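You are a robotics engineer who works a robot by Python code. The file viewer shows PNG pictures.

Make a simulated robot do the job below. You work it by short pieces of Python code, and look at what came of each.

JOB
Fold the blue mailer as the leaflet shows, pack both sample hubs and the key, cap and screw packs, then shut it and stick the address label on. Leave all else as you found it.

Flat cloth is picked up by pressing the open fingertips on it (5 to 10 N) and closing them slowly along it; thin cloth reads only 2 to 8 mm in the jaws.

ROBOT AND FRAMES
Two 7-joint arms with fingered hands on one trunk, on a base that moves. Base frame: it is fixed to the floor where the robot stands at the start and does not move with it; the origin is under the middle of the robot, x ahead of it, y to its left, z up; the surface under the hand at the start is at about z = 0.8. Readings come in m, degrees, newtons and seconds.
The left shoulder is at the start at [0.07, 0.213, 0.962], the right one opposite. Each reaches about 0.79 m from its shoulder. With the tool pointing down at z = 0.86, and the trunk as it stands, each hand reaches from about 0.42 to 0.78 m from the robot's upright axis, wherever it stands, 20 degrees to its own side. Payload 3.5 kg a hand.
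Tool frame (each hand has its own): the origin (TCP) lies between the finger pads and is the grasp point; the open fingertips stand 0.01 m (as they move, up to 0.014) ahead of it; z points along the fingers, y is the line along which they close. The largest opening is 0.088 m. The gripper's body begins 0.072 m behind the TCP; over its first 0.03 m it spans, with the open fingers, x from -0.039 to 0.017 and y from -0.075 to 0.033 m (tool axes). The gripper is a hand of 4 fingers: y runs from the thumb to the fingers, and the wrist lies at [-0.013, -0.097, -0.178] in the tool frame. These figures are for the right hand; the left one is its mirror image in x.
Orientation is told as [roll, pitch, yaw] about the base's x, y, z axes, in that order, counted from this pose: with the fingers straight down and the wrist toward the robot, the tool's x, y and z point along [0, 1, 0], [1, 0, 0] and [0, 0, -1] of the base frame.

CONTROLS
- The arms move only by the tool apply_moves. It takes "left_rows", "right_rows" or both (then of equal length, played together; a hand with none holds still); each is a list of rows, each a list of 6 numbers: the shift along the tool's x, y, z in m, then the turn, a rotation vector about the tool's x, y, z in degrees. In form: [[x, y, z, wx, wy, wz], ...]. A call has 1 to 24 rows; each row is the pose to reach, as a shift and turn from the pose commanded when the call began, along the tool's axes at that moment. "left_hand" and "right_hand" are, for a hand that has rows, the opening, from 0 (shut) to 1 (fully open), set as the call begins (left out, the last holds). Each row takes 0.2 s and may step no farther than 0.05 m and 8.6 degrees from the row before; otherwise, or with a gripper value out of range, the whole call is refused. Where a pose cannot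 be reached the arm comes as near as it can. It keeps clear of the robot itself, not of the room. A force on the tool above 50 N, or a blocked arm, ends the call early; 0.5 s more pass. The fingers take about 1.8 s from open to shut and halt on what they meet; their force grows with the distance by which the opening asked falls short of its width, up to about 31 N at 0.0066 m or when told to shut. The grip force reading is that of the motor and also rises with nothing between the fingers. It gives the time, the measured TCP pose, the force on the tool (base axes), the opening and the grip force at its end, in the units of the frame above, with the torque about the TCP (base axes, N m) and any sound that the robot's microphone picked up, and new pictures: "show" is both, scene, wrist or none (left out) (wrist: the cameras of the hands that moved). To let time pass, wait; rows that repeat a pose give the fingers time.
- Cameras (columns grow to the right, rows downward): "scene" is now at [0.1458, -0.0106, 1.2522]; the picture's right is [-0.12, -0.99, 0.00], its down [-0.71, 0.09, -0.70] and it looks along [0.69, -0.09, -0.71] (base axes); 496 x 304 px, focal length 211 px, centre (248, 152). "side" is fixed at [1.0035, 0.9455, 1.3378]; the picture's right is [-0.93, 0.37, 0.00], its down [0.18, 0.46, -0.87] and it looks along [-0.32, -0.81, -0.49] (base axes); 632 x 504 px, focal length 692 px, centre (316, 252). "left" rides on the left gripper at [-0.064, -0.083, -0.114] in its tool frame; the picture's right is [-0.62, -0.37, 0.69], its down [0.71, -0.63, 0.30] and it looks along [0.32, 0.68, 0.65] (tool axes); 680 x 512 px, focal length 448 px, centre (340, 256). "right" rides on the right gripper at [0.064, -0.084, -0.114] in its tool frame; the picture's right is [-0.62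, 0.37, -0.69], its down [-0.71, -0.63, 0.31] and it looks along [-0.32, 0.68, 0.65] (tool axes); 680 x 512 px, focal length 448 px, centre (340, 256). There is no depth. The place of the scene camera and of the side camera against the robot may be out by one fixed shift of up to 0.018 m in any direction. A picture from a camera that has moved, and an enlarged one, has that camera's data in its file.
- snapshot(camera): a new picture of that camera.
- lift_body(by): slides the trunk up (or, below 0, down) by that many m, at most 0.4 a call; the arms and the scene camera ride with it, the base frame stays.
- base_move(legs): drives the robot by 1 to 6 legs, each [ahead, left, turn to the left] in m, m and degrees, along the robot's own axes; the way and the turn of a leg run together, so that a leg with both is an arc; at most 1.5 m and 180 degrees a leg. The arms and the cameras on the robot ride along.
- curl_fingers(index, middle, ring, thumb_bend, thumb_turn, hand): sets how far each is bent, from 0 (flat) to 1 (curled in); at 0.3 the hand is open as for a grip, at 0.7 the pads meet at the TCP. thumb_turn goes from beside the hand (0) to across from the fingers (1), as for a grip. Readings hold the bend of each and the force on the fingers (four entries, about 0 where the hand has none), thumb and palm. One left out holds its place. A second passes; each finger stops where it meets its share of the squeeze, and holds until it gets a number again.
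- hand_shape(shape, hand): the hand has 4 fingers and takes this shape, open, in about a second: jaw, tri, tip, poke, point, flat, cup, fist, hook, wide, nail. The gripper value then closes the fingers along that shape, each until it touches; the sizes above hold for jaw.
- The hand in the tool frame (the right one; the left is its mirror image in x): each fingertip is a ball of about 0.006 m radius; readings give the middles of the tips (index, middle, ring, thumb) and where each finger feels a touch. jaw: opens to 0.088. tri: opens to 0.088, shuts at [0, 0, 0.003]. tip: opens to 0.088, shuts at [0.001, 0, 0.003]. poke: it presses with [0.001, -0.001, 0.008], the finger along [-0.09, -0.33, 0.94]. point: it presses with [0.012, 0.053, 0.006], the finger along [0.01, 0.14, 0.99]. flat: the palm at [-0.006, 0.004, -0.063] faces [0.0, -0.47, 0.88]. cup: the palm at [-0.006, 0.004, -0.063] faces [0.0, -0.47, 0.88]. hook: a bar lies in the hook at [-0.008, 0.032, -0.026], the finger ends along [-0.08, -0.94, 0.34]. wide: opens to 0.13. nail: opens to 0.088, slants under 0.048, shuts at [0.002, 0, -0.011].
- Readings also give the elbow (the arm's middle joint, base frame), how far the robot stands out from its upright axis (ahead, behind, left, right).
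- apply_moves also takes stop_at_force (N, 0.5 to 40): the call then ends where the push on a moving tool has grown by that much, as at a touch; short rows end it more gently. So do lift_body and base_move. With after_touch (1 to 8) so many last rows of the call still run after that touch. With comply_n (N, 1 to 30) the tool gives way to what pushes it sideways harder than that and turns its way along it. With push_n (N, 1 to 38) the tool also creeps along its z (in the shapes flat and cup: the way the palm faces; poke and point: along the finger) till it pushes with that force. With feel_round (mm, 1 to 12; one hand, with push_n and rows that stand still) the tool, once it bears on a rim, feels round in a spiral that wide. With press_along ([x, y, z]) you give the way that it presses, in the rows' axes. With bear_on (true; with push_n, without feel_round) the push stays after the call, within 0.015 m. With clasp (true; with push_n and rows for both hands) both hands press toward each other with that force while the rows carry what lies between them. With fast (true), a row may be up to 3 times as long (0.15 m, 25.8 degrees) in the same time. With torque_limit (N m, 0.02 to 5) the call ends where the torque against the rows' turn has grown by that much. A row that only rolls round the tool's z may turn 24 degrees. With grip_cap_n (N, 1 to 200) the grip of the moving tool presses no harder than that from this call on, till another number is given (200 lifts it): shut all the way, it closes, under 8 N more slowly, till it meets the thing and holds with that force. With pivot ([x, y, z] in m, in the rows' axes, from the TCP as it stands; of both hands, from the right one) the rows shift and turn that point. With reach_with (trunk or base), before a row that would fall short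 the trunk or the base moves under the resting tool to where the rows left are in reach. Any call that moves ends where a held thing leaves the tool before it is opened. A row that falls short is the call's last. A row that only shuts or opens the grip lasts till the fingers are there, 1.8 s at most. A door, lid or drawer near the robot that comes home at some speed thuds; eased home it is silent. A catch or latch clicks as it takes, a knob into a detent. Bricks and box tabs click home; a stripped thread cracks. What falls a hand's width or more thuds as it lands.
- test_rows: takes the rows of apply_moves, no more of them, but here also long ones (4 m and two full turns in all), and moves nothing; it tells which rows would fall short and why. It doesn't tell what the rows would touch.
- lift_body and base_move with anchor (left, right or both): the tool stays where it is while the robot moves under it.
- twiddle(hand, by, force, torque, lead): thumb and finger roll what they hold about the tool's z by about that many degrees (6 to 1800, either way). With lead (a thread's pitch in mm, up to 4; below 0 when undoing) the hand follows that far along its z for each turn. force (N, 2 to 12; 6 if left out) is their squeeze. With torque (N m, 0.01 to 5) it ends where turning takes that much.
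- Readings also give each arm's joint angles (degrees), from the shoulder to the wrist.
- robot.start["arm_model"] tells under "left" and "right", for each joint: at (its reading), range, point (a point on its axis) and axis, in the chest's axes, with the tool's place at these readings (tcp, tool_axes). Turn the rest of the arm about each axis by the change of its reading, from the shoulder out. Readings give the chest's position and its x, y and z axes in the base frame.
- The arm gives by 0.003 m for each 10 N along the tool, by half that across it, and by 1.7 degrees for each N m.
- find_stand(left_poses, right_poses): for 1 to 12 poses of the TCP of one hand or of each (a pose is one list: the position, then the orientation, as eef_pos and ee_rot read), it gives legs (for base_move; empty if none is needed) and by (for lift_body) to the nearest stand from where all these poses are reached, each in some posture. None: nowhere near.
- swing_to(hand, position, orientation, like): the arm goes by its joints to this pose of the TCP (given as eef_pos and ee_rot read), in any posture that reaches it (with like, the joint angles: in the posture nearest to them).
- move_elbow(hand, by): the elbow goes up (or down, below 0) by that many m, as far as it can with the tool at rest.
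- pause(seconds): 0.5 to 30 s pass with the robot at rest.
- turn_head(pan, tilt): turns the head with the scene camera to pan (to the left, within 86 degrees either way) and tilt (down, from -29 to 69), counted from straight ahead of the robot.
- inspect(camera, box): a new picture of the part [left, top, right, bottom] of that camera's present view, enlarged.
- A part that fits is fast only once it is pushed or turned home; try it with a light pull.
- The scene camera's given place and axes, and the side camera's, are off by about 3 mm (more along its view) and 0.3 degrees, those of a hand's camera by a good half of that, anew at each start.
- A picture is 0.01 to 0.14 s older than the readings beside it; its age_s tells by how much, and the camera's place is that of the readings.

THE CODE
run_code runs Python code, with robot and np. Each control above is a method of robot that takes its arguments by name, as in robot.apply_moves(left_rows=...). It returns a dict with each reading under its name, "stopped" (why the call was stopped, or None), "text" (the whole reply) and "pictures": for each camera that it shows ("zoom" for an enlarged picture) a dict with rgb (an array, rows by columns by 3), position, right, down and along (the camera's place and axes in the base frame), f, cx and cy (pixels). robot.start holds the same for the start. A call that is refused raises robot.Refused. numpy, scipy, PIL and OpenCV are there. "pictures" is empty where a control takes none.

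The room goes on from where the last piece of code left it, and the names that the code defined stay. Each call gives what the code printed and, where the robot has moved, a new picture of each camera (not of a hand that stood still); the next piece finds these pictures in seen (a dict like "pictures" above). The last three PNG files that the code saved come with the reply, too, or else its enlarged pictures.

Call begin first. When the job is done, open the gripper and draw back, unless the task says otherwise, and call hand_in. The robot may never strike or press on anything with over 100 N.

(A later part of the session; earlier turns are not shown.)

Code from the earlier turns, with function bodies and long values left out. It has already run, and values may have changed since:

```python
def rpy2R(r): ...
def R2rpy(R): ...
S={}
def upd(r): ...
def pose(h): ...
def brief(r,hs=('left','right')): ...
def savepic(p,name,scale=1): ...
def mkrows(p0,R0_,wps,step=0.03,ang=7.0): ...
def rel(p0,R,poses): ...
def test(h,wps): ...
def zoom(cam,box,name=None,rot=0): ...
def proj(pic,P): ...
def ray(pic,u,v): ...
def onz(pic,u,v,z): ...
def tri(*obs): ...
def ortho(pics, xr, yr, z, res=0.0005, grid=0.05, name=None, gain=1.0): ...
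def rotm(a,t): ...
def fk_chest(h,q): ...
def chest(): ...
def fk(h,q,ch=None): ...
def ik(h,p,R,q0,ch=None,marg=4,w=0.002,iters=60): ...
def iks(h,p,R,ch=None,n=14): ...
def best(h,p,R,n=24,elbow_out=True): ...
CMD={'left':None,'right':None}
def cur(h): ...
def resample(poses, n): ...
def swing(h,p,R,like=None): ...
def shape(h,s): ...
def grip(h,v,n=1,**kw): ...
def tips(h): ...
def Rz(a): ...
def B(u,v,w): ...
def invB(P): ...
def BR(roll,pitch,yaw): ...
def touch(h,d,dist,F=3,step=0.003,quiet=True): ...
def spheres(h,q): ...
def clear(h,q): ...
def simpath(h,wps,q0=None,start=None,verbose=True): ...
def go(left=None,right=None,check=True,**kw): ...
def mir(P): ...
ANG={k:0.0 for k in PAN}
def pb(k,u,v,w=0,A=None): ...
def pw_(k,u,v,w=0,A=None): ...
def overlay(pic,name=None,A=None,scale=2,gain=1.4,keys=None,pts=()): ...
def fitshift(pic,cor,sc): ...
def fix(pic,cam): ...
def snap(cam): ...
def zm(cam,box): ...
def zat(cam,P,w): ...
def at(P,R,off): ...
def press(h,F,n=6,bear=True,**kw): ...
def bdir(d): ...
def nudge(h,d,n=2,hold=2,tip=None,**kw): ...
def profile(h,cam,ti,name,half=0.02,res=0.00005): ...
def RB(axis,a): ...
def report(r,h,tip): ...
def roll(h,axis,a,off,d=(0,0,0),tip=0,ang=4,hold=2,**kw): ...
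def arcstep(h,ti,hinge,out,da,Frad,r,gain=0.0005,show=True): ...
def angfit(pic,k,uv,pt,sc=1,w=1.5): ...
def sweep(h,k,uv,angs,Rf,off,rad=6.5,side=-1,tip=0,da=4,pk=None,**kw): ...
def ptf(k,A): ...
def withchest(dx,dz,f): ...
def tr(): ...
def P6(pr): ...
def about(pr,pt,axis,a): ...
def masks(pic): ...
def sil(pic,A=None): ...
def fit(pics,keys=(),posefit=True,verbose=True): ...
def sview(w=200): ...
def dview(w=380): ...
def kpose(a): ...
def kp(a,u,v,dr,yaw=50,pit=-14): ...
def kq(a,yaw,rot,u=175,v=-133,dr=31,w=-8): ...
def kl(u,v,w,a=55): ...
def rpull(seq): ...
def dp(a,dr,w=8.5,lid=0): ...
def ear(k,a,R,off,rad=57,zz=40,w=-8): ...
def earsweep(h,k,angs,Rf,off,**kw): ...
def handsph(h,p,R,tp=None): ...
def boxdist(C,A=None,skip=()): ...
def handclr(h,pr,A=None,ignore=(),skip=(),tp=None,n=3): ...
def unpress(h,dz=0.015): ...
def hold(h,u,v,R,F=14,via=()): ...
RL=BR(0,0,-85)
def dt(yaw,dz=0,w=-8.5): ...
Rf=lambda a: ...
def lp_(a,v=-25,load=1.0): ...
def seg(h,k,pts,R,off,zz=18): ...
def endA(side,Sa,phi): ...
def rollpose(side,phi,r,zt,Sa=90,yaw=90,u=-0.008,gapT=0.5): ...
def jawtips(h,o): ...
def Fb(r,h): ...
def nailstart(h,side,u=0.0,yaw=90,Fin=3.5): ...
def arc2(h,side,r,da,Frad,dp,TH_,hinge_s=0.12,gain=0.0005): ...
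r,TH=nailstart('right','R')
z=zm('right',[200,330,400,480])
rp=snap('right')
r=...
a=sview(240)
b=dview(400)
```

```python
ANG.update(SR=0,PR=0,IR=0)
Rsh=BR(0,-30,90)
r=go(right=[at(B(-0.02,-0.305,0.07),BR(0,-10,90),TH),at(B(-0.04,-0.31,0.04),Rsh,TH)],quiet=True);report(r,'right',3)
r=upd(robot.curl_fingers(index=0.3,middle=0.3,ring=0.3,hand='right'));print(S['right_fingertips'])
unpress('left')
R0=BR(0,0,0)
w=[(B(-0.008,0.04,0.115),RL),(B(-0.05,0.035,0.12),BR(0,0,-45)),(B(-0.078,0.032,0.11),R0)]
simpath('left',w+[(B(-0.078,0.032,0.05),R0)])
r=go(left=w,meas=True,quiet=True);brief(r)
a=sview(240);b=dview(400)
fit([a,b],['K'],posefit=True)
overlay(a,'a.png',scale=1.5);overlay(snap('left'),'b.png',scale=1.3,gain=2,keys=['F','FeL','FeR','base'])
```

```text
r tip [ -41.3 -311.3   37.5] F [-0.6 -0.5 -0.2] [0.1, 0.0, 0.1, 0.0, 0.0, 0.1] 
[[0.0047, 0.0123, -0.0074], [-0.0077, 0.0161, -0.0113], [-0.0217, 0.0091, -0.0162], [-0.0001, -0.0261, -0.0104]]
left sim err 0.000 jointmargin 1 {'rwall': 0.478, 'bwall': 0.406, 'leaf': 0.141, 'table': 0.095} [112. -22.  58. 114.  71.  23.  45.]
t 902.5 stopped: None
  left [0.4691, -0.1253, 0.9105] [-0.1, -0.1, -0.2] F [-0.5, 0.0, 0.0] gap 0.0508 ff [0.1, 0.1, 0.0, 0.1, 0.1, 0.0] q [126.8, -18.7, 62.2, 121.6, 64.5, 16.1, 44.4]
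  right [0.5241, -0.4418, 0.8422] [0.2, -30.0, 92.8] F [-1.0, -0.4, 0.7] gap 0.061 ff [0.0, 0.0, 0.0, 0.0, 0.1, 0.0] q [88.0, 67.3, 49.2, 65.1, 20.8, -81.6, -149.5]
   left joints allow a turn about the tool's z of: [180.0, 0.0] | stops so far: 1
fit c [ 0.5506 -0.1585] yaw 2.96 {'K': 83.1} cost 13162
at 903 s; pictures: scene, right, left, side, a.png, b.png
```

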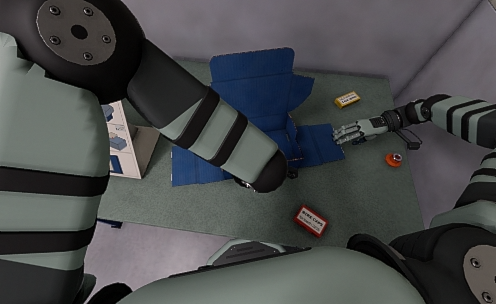

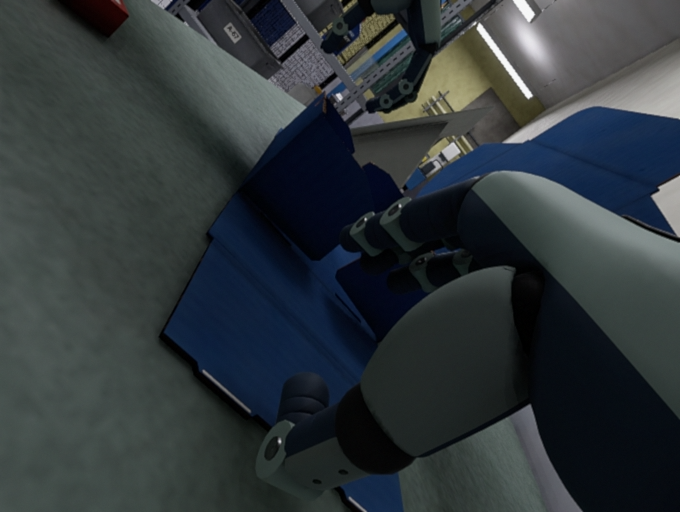

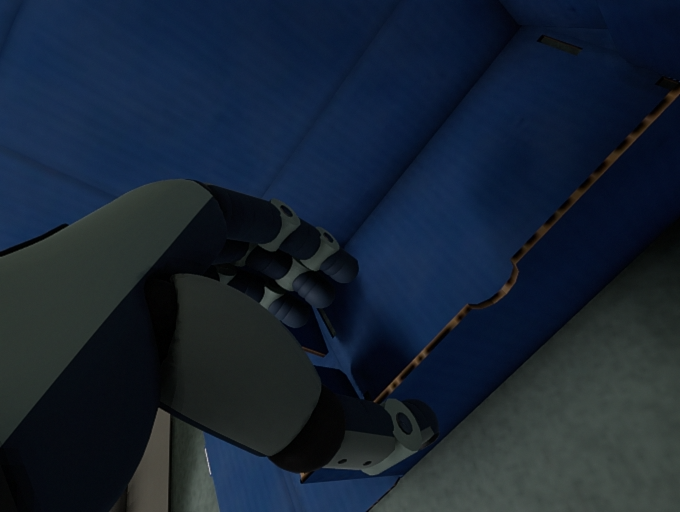

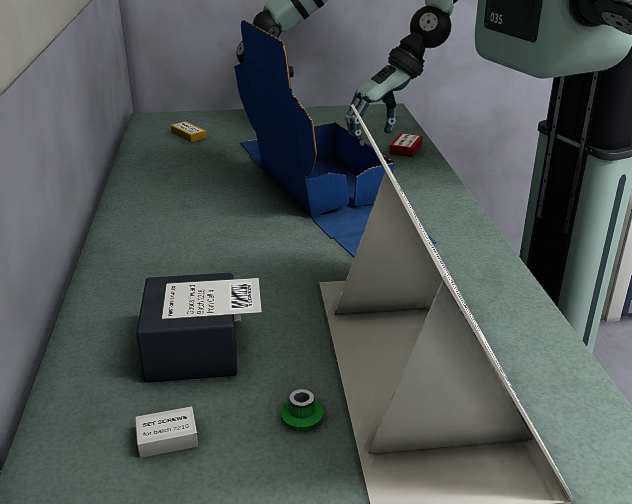

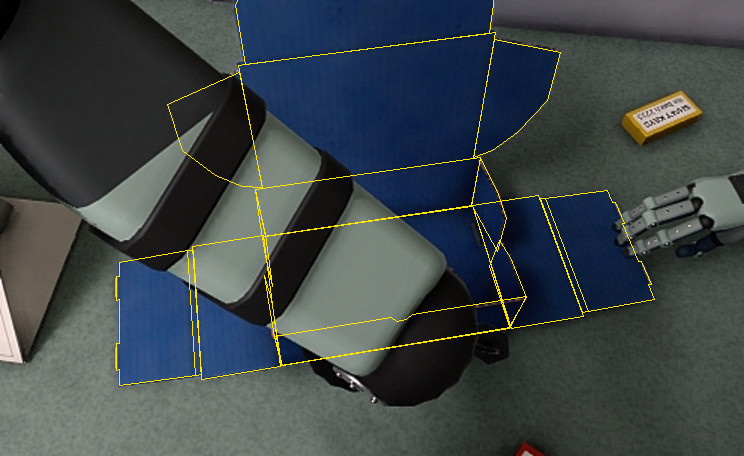

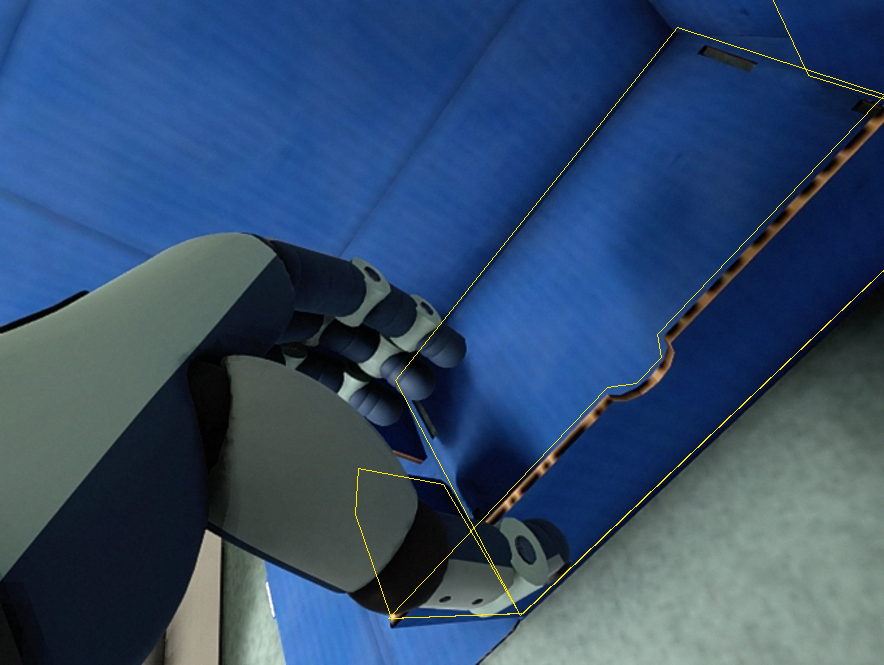

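```python
ANG['F']=88.3
print(S['right_fingertips']);TH=np.array(S['right_fingertips'][3])
G=(B(-0.0785,0.06,0.054),R0)
print(test('left',[(B(-0.0785,0.06,0.10),R0),G,about(G,(0.078,0,0),[0,1,0],8)]))
simpath('left',[(B(-0.0785,0.06,0.10),R0),G,about(G,(0.078,0,0),[0,1,0],8)])
r=go(left=[(B(-0.0785,0.06,0.10),R0),G],right=[at(B(-0.045,-0.297,0.014),Rsh,TH)],hold=2,quiet=True,step=0.015);brief(r)
r=grip('left',0.0,n=2,grip_cap_n=14);report(r,'left',None)
r=touch('right',[0,0,-1],0.012,F=1.5,step=0.0015);report(r,'right',3)
```

```text
[[0.0051, 0.0484, 0.0025], [-0.0095, 0.0501, 0.0033], [-0.0231, 0.051, -0.0001], [-0.0001, -0.0261, -0.0104]]
every row is in reach
left fingertips at the last pose, as now bent (base frame): [[0.511, -0.107, 0.868], [0.511, -0.093, 0.868], [0.512, -0.079, 0.871], [0.448, -0.103, 0.877]]
left sim err 0.000 jointmargin 1 {'rwall': 0.503, 'bwall': 0.47, 'leaf': 0.263, 'table': 0.099} [120. -13.  56. 118.  58.  14.  36.]
t 904.7 stopped: None
  left [0.4693, -0.0996, 0.8545] [-0.1, -0.1, -0.2] F [-0.5, 0.1, 0.8] gap 0.0508 ff [0.0, 0.0, 0.1, 0.1, 0.0, 0.0] q [114.3, -17.7, 55.4, 121.4, 67.8, 27.8, 44.8]
  right [0.5194, -0.4299, 0.8171] [0.2, -30.0, 92.8] F [0.1, 0.2, 0.1] gap 0.061 ff [0.0, 0.1, 0.1, 0.0, 0.0, 0.0] q [81.6, 66.8, 53.4, 65.6, 17.9, -79.1, -148.8]
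   left joints allow a turn about the tool's z of: [180.0, -10.0] | right joints allow a turn about the tool's z of: [360.0, -100.0] | stops so far: 1
l tip [-76.2  54.4  51.6 -87.1  62.4  53.3] F [ 0.1 -0.   0.2] [10.1, 0.6, 2.5, 0.1, 13.1, 0.0] 
r tip [ -45.1 -297.5   12. ] F [-0.4  0.2  1.3] [0.0, 0.0, 0.1, 0.0, 1.6, 0.1] stopped in row 4 (right hand): the force on the tool changed by as much as was asked; the commanded pose now lies on the row's line, as far along as the tool got
at 909 s; pictures: scene, right, left, side
```

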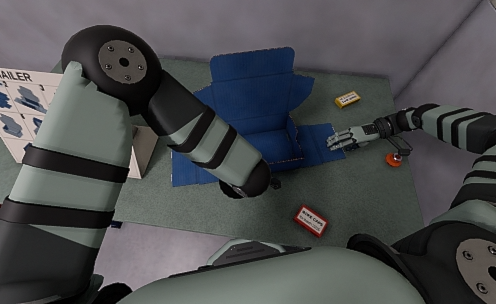

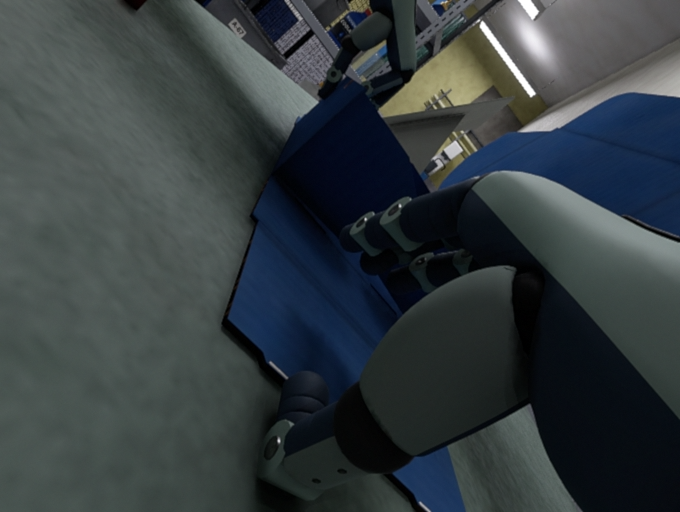

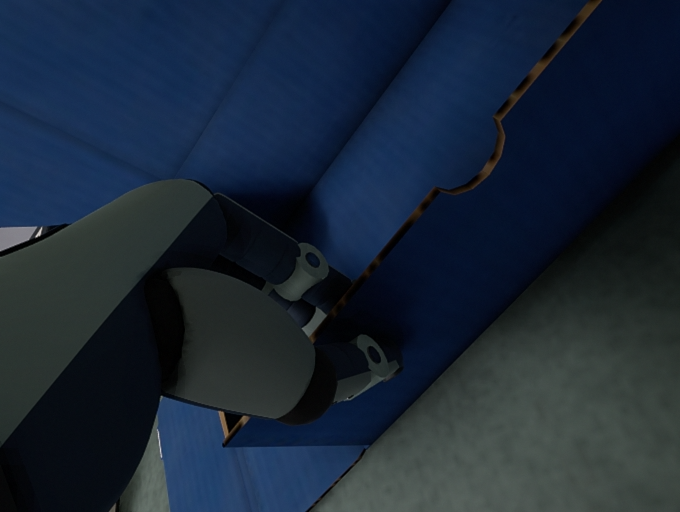

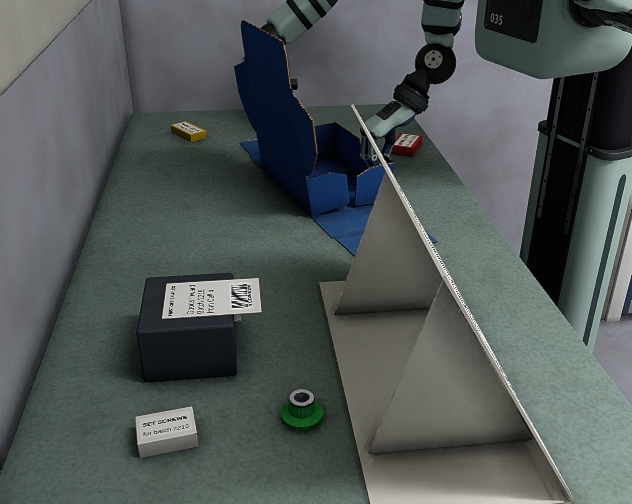

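```python
r=nudge('right',[0,0,0.004],tip=3)
r=upd(robot.curl_fingers(index=0.0,middle=0.0,ring=0.0,hand='right'));r=upd(robot.pause(seconds=0.6));print(S['right_fingertips'])
Rsh=BR(0,-14,90);TH=np.array(S['right_fingertips'][3])
r=go(right=[at(B(-0.04,-0.298,0.013),Rsh,TH)],meas=True,quiet=True,hold=2)
r=touch('right',[0,0,-1],0.012,F=1.5,step=0.0015);report(r,'right',3)
print(np.round(invB(tips('right'))*1000))
CMD['left']=None;G=pose('left')
r=go(left=[about(G,(0.078,0,0),[0,1,0],a) for a in (2,4,6,8)],hold=3,quiet=True,check=False);report(r,'left',None)
savepic(snap('right'),'a.png');savepic(dview(400),'b.png')
```

```text
r tip [ -45.2 -296.5   15.3] F [-0.3 -0.1 -0.5] [0.0, 0.1, 0.0, 0.0, 0.0, 0.0] 
[[0.0087, 0.0752, -0.0147], [-0.0087, 0.0888, -0.0163], [-0.0271, 0.0823, -0.0201], [0.0004, -0.0261, -0.0115]]
r tip [ -41.8 -298.5    7. ] F [-0.6 -1.3  0.9] [0.0, 0.1, 0.0, 0.0, 0.9, 0.0] stopped in row 7 (right hand): the force on the tool changed by as much as was asked; the commanded pose now lies on the row's line, as far along as the tool got
[[ -56. -197.   41.]
 [ -38. -187.   39.]
 [ -19. -193.   41.]
 [ -42. -298.    7.]]
l tip [-67.5  58.   70.7 -79.   63.7  73.5] F [ 0.1  0.3 -0.8] [8.7, 1.3, 2.6, 0.1, 12.7, 0.0]
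at 917 s; pictures: scene, right, left, side, a.png, b.png
```

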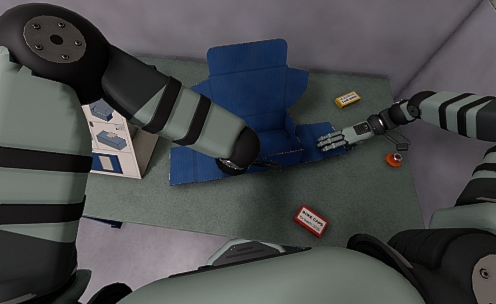

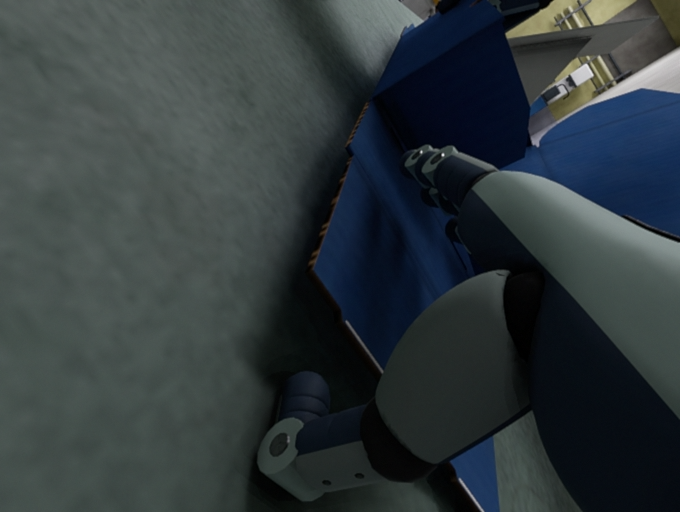

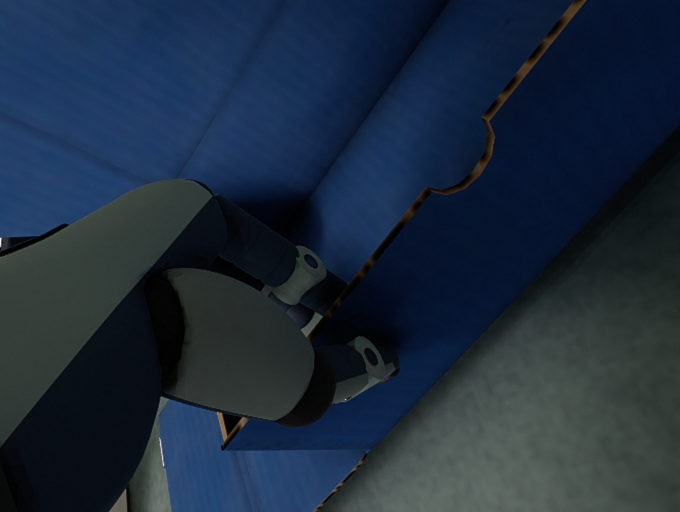

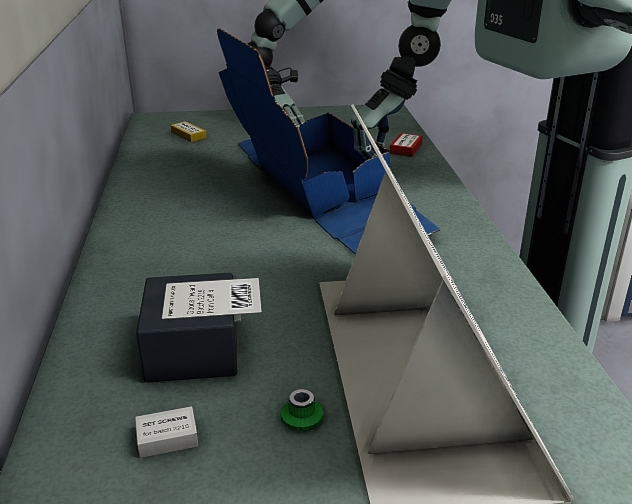

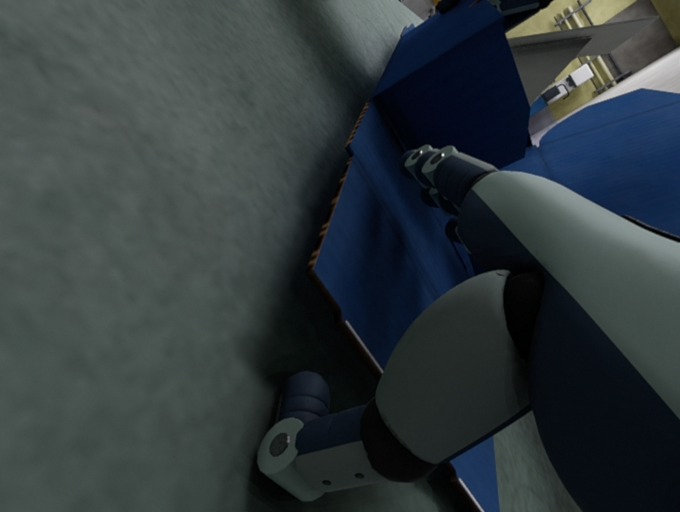

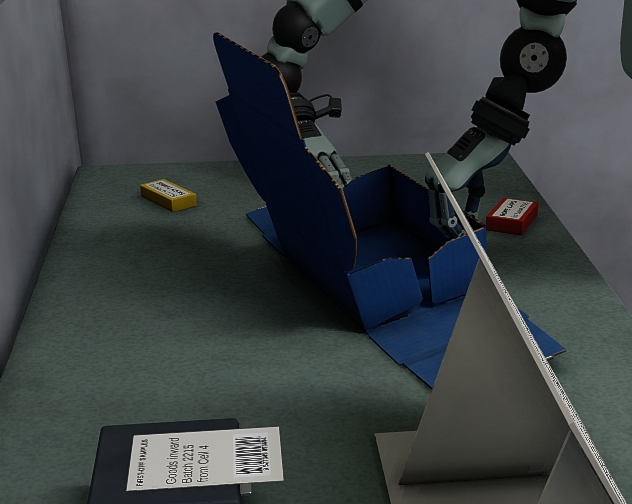

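```python
r=nudge('right',[0,0,0.0008],tip=3)
for i in range(4):
    r=nudge('right',[0,0.008,0],n=3,tip=3)
    if abs(Fb(r,'right')[1])>2: break
savepic(snap('right'),'a.png')
```

```text
r tip [ -39.  -297.6    7.6] F [ 0.1 -0.3  0.1] [0.1, 0.0, 0.0, 0.1, 0.0, 0.0] 
r tip [ -37.4 -290.9    6.5] F [ 0.   0.1 -0.3] [0.0, 0.0, 0.0, 0.0, 0.0, 0.0] 
r tip [ -38.6 -281.9    6.7] F [ 0.3 -0.2  0.1] [0.0, 0.0, 0.0, 0.0, 0.4, 0.0] 
r tip [ -37.8 -273.5    7. ] F [0.1 0.4 0.3] [0.1, 0.0, 0.1, 0.0, 0.0, 0.1] 
r tip [ -38.3 -268.7    6.7] F [ 0.2 -2.9 -0.2] [0.0, 0.0, 0.1, 0.0, 3.8, 0.0]
at 922 s; pictures: scene, right, side, a.png
```

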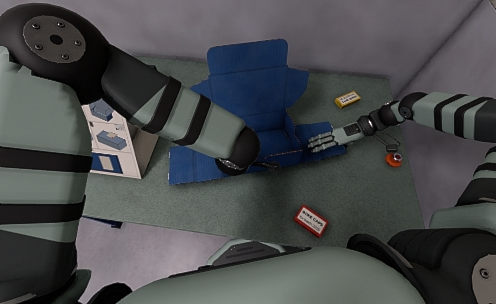

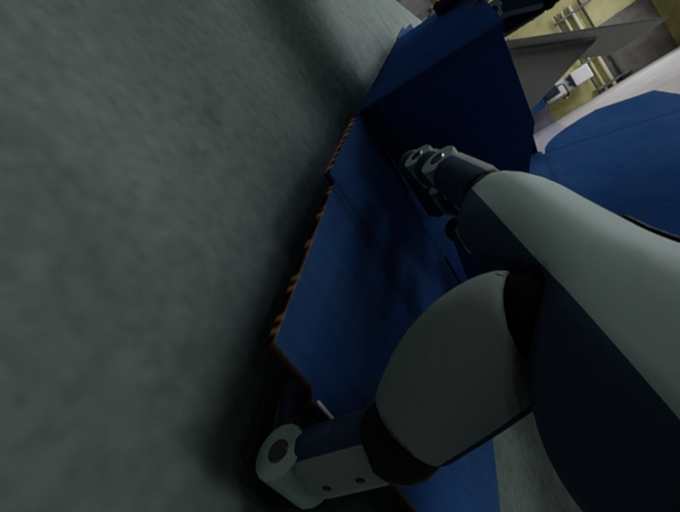

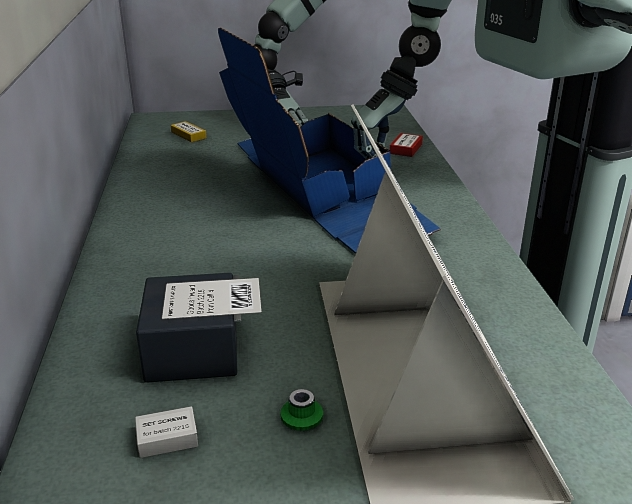

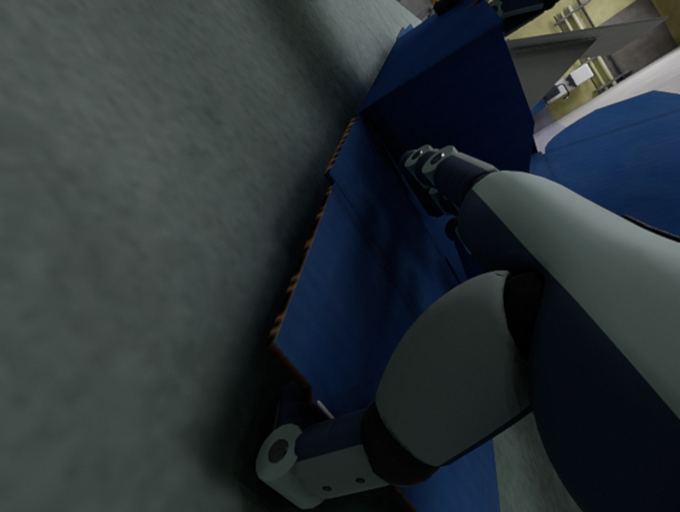

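```python
r=nudge('right',[0,-0.002,0],tip=3)
r=go(left=[about(G,(0.078,0,0),[0,1,0],a) for a in (6,4,2,0.3)],hold=3,quiet=True,check=False);report(r,'left',None)
r=grip('left',0.6,n=4,grip_cap_n=200);report(r,'left',None);report(r,'right',3)
w=[(B(-0.078,0.06,0.11),R0),(B(-0.05,0.05,0.12),BR(0,0,-45)),(B(-0.008,0.045,0.12),RL)]
r=go(left=w,meas=True,quiet=True)
a=sview(240);b=dview(400)
ANG.update(SR=3,PR=0.5,IR=0.5)
fit([a,b],['K'],posefit=True)
overlay(a,'a.png',scale=1.5);overlay(b,'b.png',scale=1.3)
```

```text
r tip [ -37.3 -270.4    5.9] F [ 0.8 -1.8 -0.4] [0.0, 0.0, 0.0, 0.1, 2.1, 0.0] 
l tip [-74.6  57.8  50.7 -85.5  62.8  52.3] F [-0.1  1.3 -0.2] [8.5, 1.9, 2.4, 0.0, 13.0, 0.1] 
l tip [ -45.8   58.2   49.4 -109.6   62.4   52. ] F [-0.   0.3  0.1] [0.0, 0.0, 0.0, 0.0, 0.0, 0.0] 
r tip [ -37.5 -269.4    5.8] F [ 0.2 -0.8 -0.3] [0.1, 0.0, 0.0, 0.0, 0.4, 0.0] 
fit c [ 0.5508 -0.1532] yaw 4.64 {'K': 83.3} cost 3254
at 931 s; pictures: scene, left, side, a.png, b.png
```

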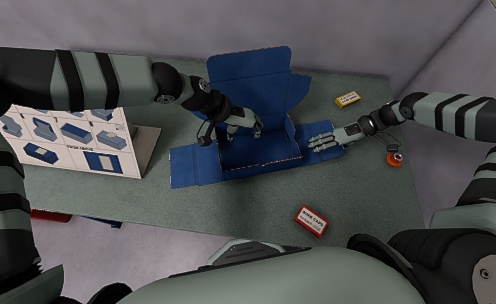

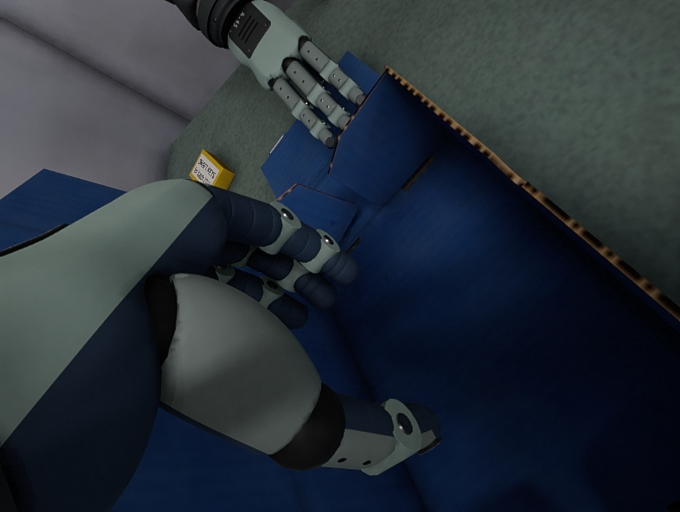

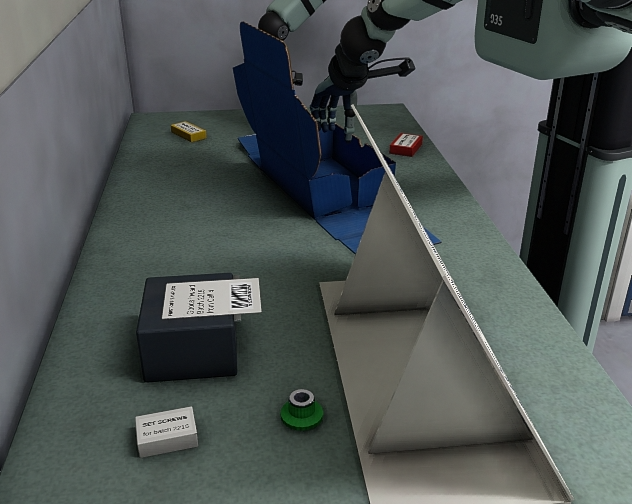

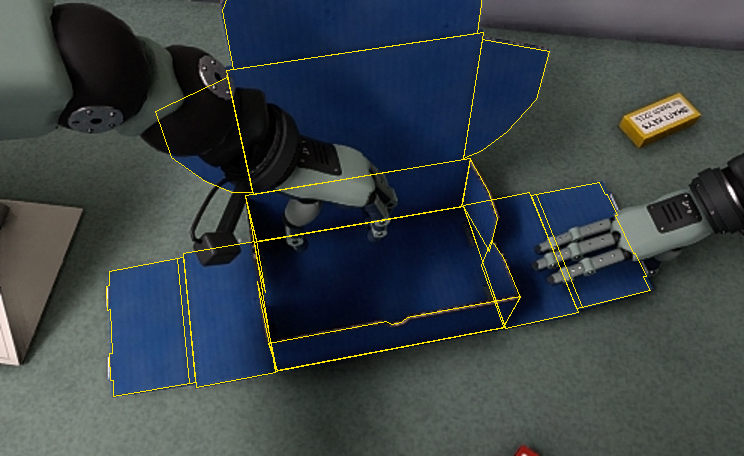

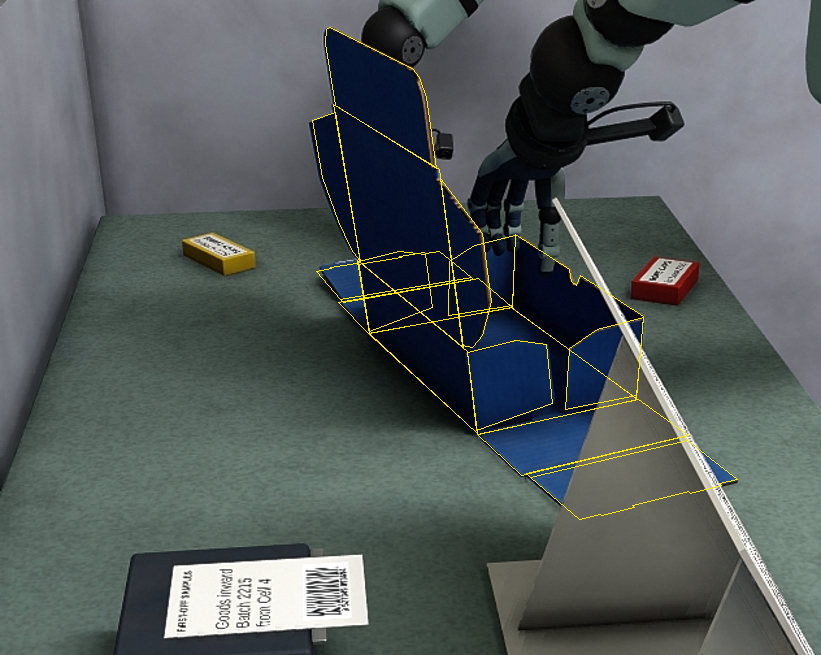

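```python
RL=BR(0,0,-85)
hold('left',-0.008,0.048,RL,F=15,via=[(B(-0.008,0.048,0.10),RL)])
r=nudge('right',[0,0,0],tip=3)
savepic(snap('right'),'a.png')
z=zm('right',[200,330,400,480]);savepic(z,'b.png',1)
```

```text
t 935.9 stopped: None
  left [0.541, -0.1065, 0.8123] [0.5, -0.1, -80.5] F [-0.7, 1.1, 14.5] gap 0.0558 ff [0.0, 4.7, 0.0, 0.0, 9.7, 0.0] q [98.7, 13.5, 48.6, 96.1, 12.8, -4.8, -89.8]
   left joints allow a turn about the tool's z of: [100.0, -110.0] | stops so far: 1
r tip [ -47.  -272.5    6.7] F [-0.1  0.1 -0.3] [0.0, 0.0, 0.1, 0.0, 0.2, 0.0] stopped in row 4 (left hand): the held thing left the tool; the commanded pose is now the measured one
at 937 s; pictures: scene, left, side, a.png, b.png
```

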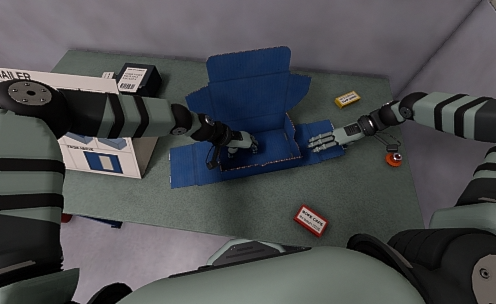

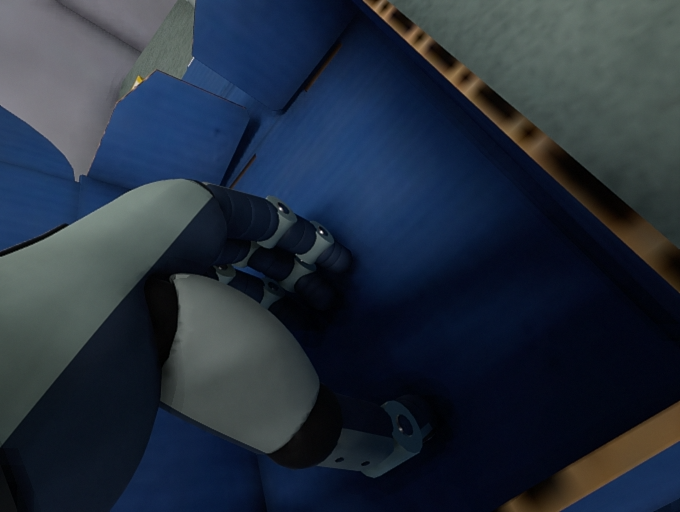

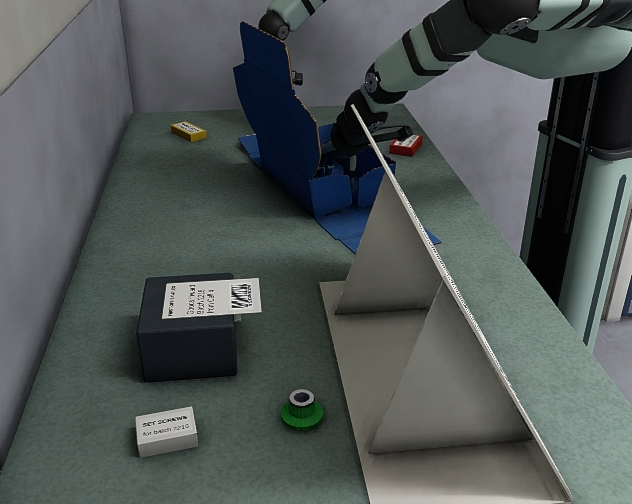

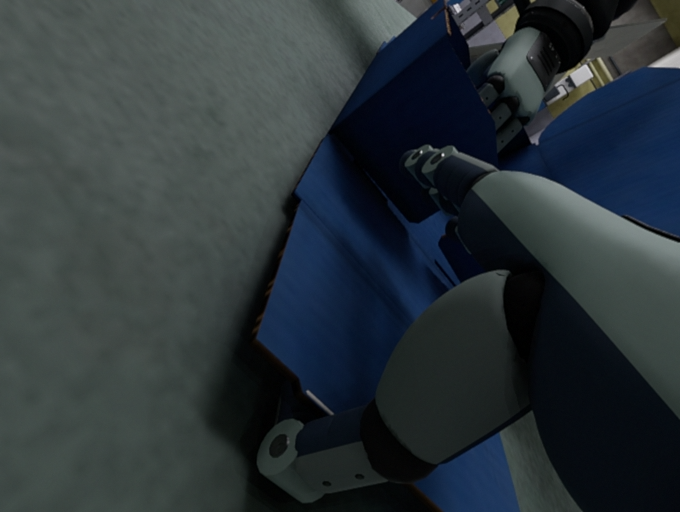

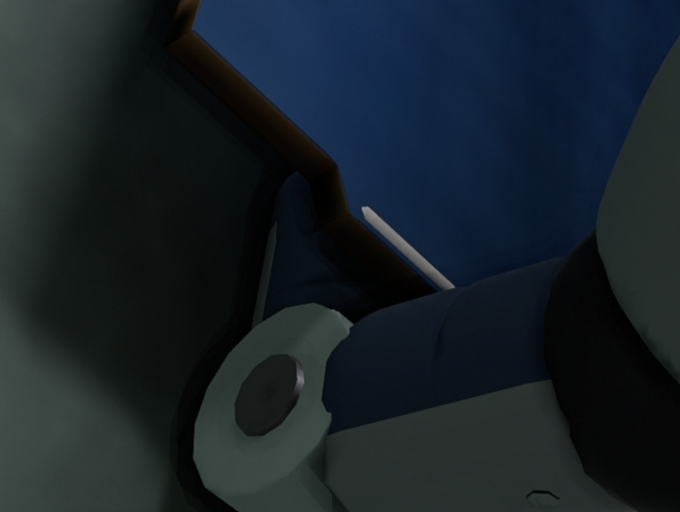

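```python
press('left',15,n=4)
TH=np.array(S['right_fingertips'][3])
def raisept(side,a,u,R,TH_,psi=None,rc=None):
    sg=-1 if side=='R' else 1
    psi=0.92*min(a,25) if psi is None else psi
    rc=np.interp(a+psi,[10,30,50,70],[67,64,58,53]) if rc is None else rc
    P=pb('I'+side,u*1000,sg*(205+rc),-8,endA(side,a,psi));return at(B(*P),R,TH_)
Rsh=BR(0,-14,90)
print(np.round(invB(raisept('R',3,-0.047,Rsh,TH)[0]+Rsh@TH)*1000,1))
simpath('right',[raisept('R',a,-0.04,Rsh,TH) for a in (10,30,50,70,90)])
prev=3
for a in (7,12,18,26,36):
    r=go(right=[raisept('R',x,-0.046,Rsh,TH) for x in np.linspace(prev,a,4)[1:]],hold=2,quiet=True,step=0.01);prev=a;print(a,end=' ');report(r,'right',3)
    if r['stopped'] or S['right_finger forces'][4]<0.15: break
ANG.update(endA('R',prev,23))
a=sview(240);overlay(a,'a.png',scale=1.5)
```

```text
t 938.5 stopped: None
  left [0.5409, -0.1071, 0.8127] [0.8, -0.6, -80.5] F [-1.5, 3.7, 18.4] gap 0.0541 ff [1.6, 8.0, 0.1, 0.0, 8.1, 0.1] q [98.5, 13.9, 48.6, 96.2, 12.3, -4.6, -90.1]
   left joints allow a turn about the tool's z of: [100.0, -110.0] | stops so far: 1
[ -47.  -272.5    4.9]
right sim err 0.000 jointmargin 21 {'rwall': 0.085, 'bwall': 0.299, 'leaf': 0.405, 'table': 0.071} [ 113.   62.   53.  111.   30.  -38. -122.]
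7 r tip [ -44.9 -270.    19.2] F [-0.1 -0.1 -0.7] [0.0, 0.1, 0.0, 0.0, 0.2, 0.0] 
12 r tip [ -44.6 -268.5   36.6] F [-0.2 -0.5 -0.3] [0.0, 0.1, 0.0, 0.1, 0.5, 0.0] 
18 r tip [ -44.7 -259.5   57.1] F [-0.2 -0.7 -0.5] [0.0, 0.0, 0.0, 0.0, 0.9, 0.1] 
26 r tip [ -43.  -243.2   77.5] F [-0.2 -1.  -0.3] [0.0, 0.1, 0.0, 0.0, 0.9, 0.0] 
36 r tip [ -43.3 -228.4   95.2] F [ 0.3 -0.9  0.1] [0.0, 0.1, 0.0, 0.0, 0.9, 0.1]
at 947 s; pictures: scene, right, left, side, a.png
```

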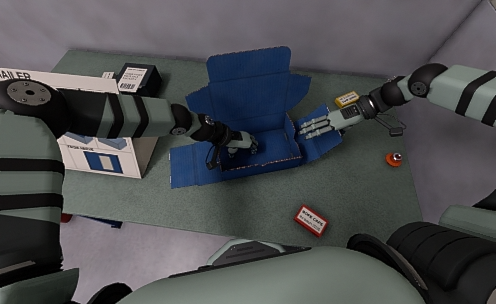

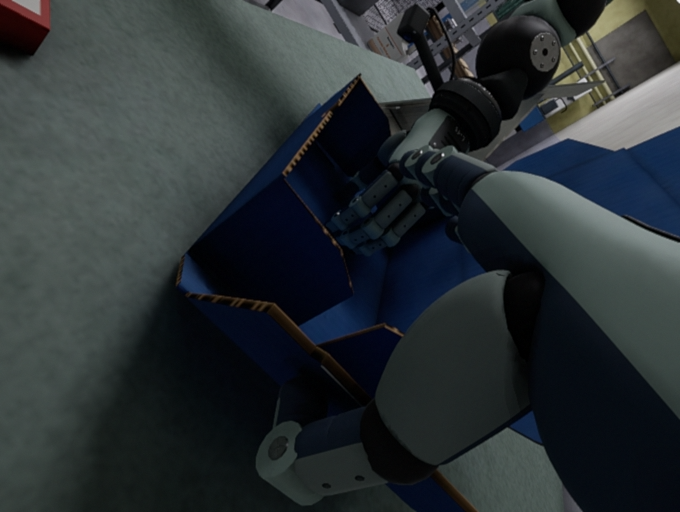

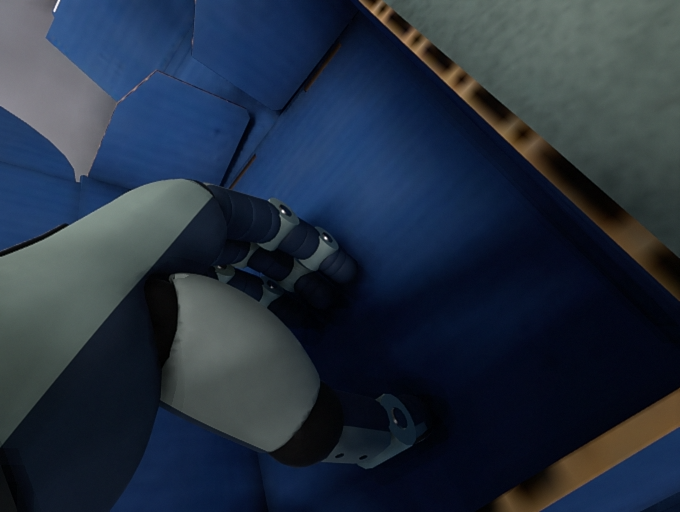

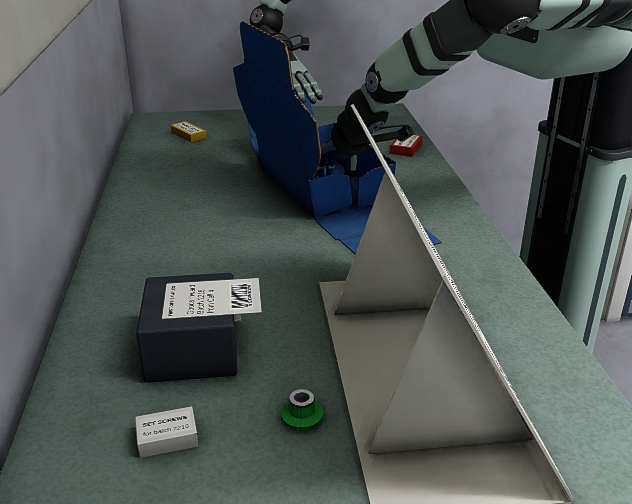

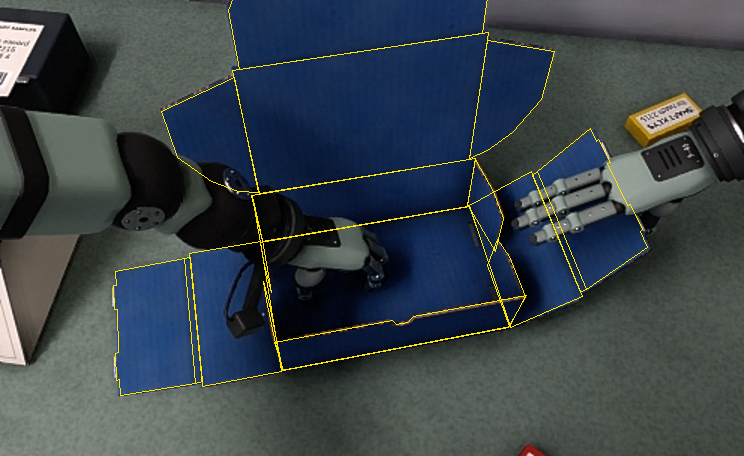

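```python
for a,u in ((48,-0.04),(60,-0.034),(72,-0.028),(82,-0.022),(90,-0.02)):
    r=go(right=[raisept('R',x,u,Rsh,TH) for x in np.linspace(prev,a,4)[1:]],hold=2,quiet=True,step=0.01);prev=a;print(a,end=' ');report(r,'right',3)
    if r['stopped'] or S['right_finger forces'][4]<0.15 or S['right_finger forces'][4]>4: break
ANG.update(endA('R',prev,23));ANG['KeR']=89
a=sview(240);b=dview(400);fit([a,b],['K','IR'],posefit=False);overlay(a,'a.png',scale=1.5);overlay(snap('left'),'b.png',scale=1.3,gain=2,keys=['SR','PR','IR','KeR','FeR'])
```

```text
48 r tip [ -36.2 -205.1  114.2] F [-0.4 -0.8 -0.2] [0.0, 0.0, 0.1, 0.1, 0.9, 0.0] 
60 r tip [ -27.6 -179.5  127.7] F [-0.  -0.8 -0.3] [0.0, 0.1, 0.0, 0.1, 0.9, 0.0] 
72 r tip [ -20.6 -152.9  136.9] F [-0.  -0.6 -0.1] [0.1, 0.1, 0.0, 0.0, 0.8, 0.0] 
82 r tip [ -12.  -129.1  138.6] F [-0.1 -1.   0.1] [0.0, 0.0, 0.0, 0.1, 0.8, 0.1] 
90 r tip [  -9.9 -110.3  140.2] F [ 0.1 -1.3  0. ] [0.1, 0.0, 0.0, 0.1, 1.4, 0.1] 
fit c [ 0.5508 -0.1532] yaw 4.64 {'K': 83.2, 'IR': 17.1} cost 2935
at 955 s; pictures: scene, right, side, a.png, b.png
```

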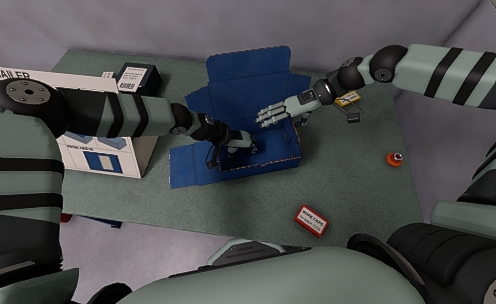

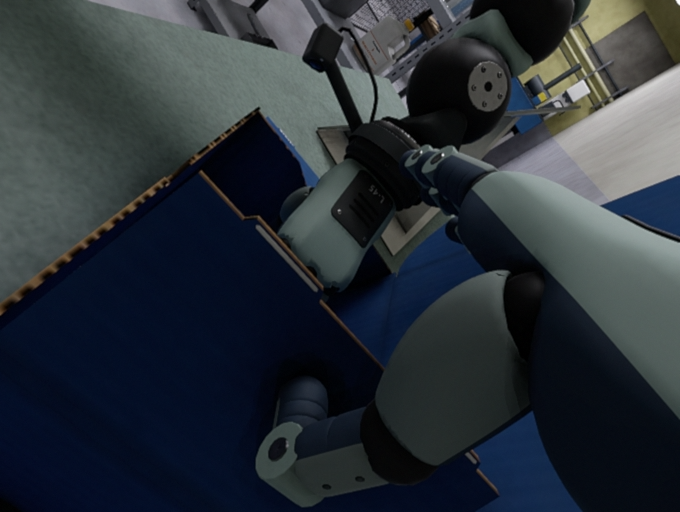

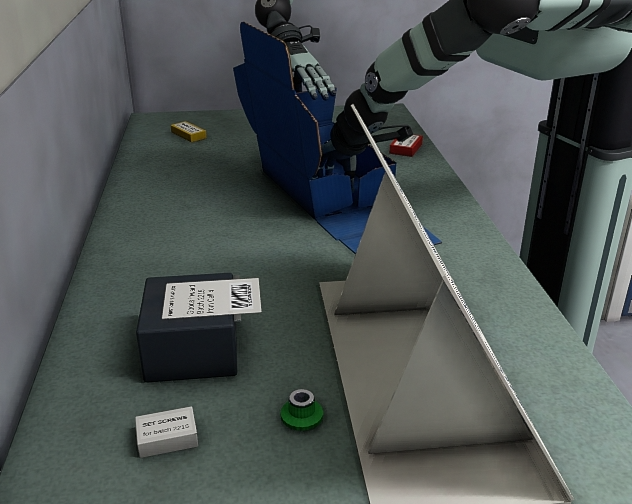

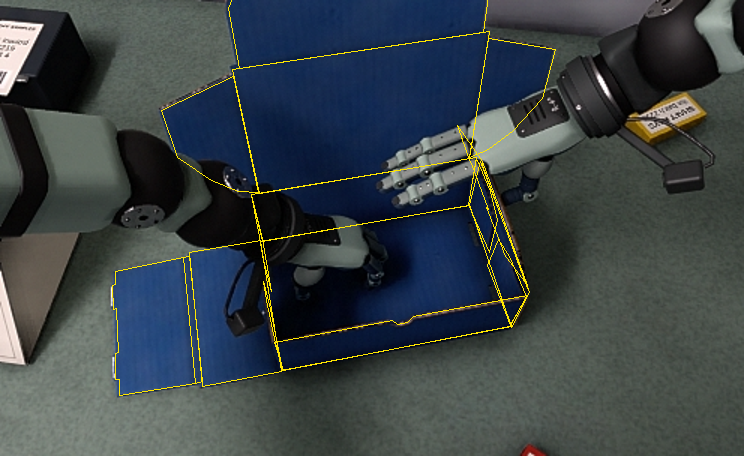

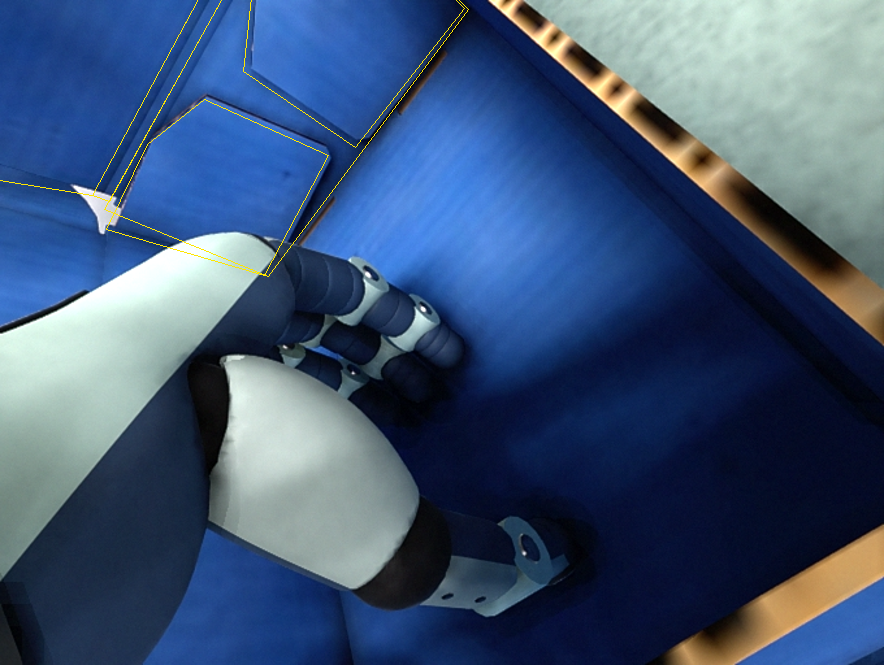

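```python
w=[raisept('R',a,-0.012,Rsh,TH,psi=p_,rc=53) for a,p_ in ((85,18),(78,12),(70,5),(62,0),(54,0),(46,0))]
r=go(right=w,hold=2,quiet=True,step=0.01);report(r,'right',3)
ANG.update(endA('R',60,2))
a=sview(240);b=dview(400);fit([a,b],['SR','IR'],posefit=False);overlay(a,'a.png',scale=1.5)
overlay(snap('right'),'b.png',scale=1.3,gain=2,keys=['SR','PR','IR'])
```

```text
r tip [  -7.9 -227.3   96.2] F [ 0.  -0.3 -0.1] [0.0, 0.0, 0.0, 0.0, 0.0, 0.0] 
fit c [ 0.5508 -0.1532] yaw 4.64 {'SR': 59.7, 'IR': 3.4} cost 2391
at 959 s; pictures: scene, right, side, a.png, b.png
```

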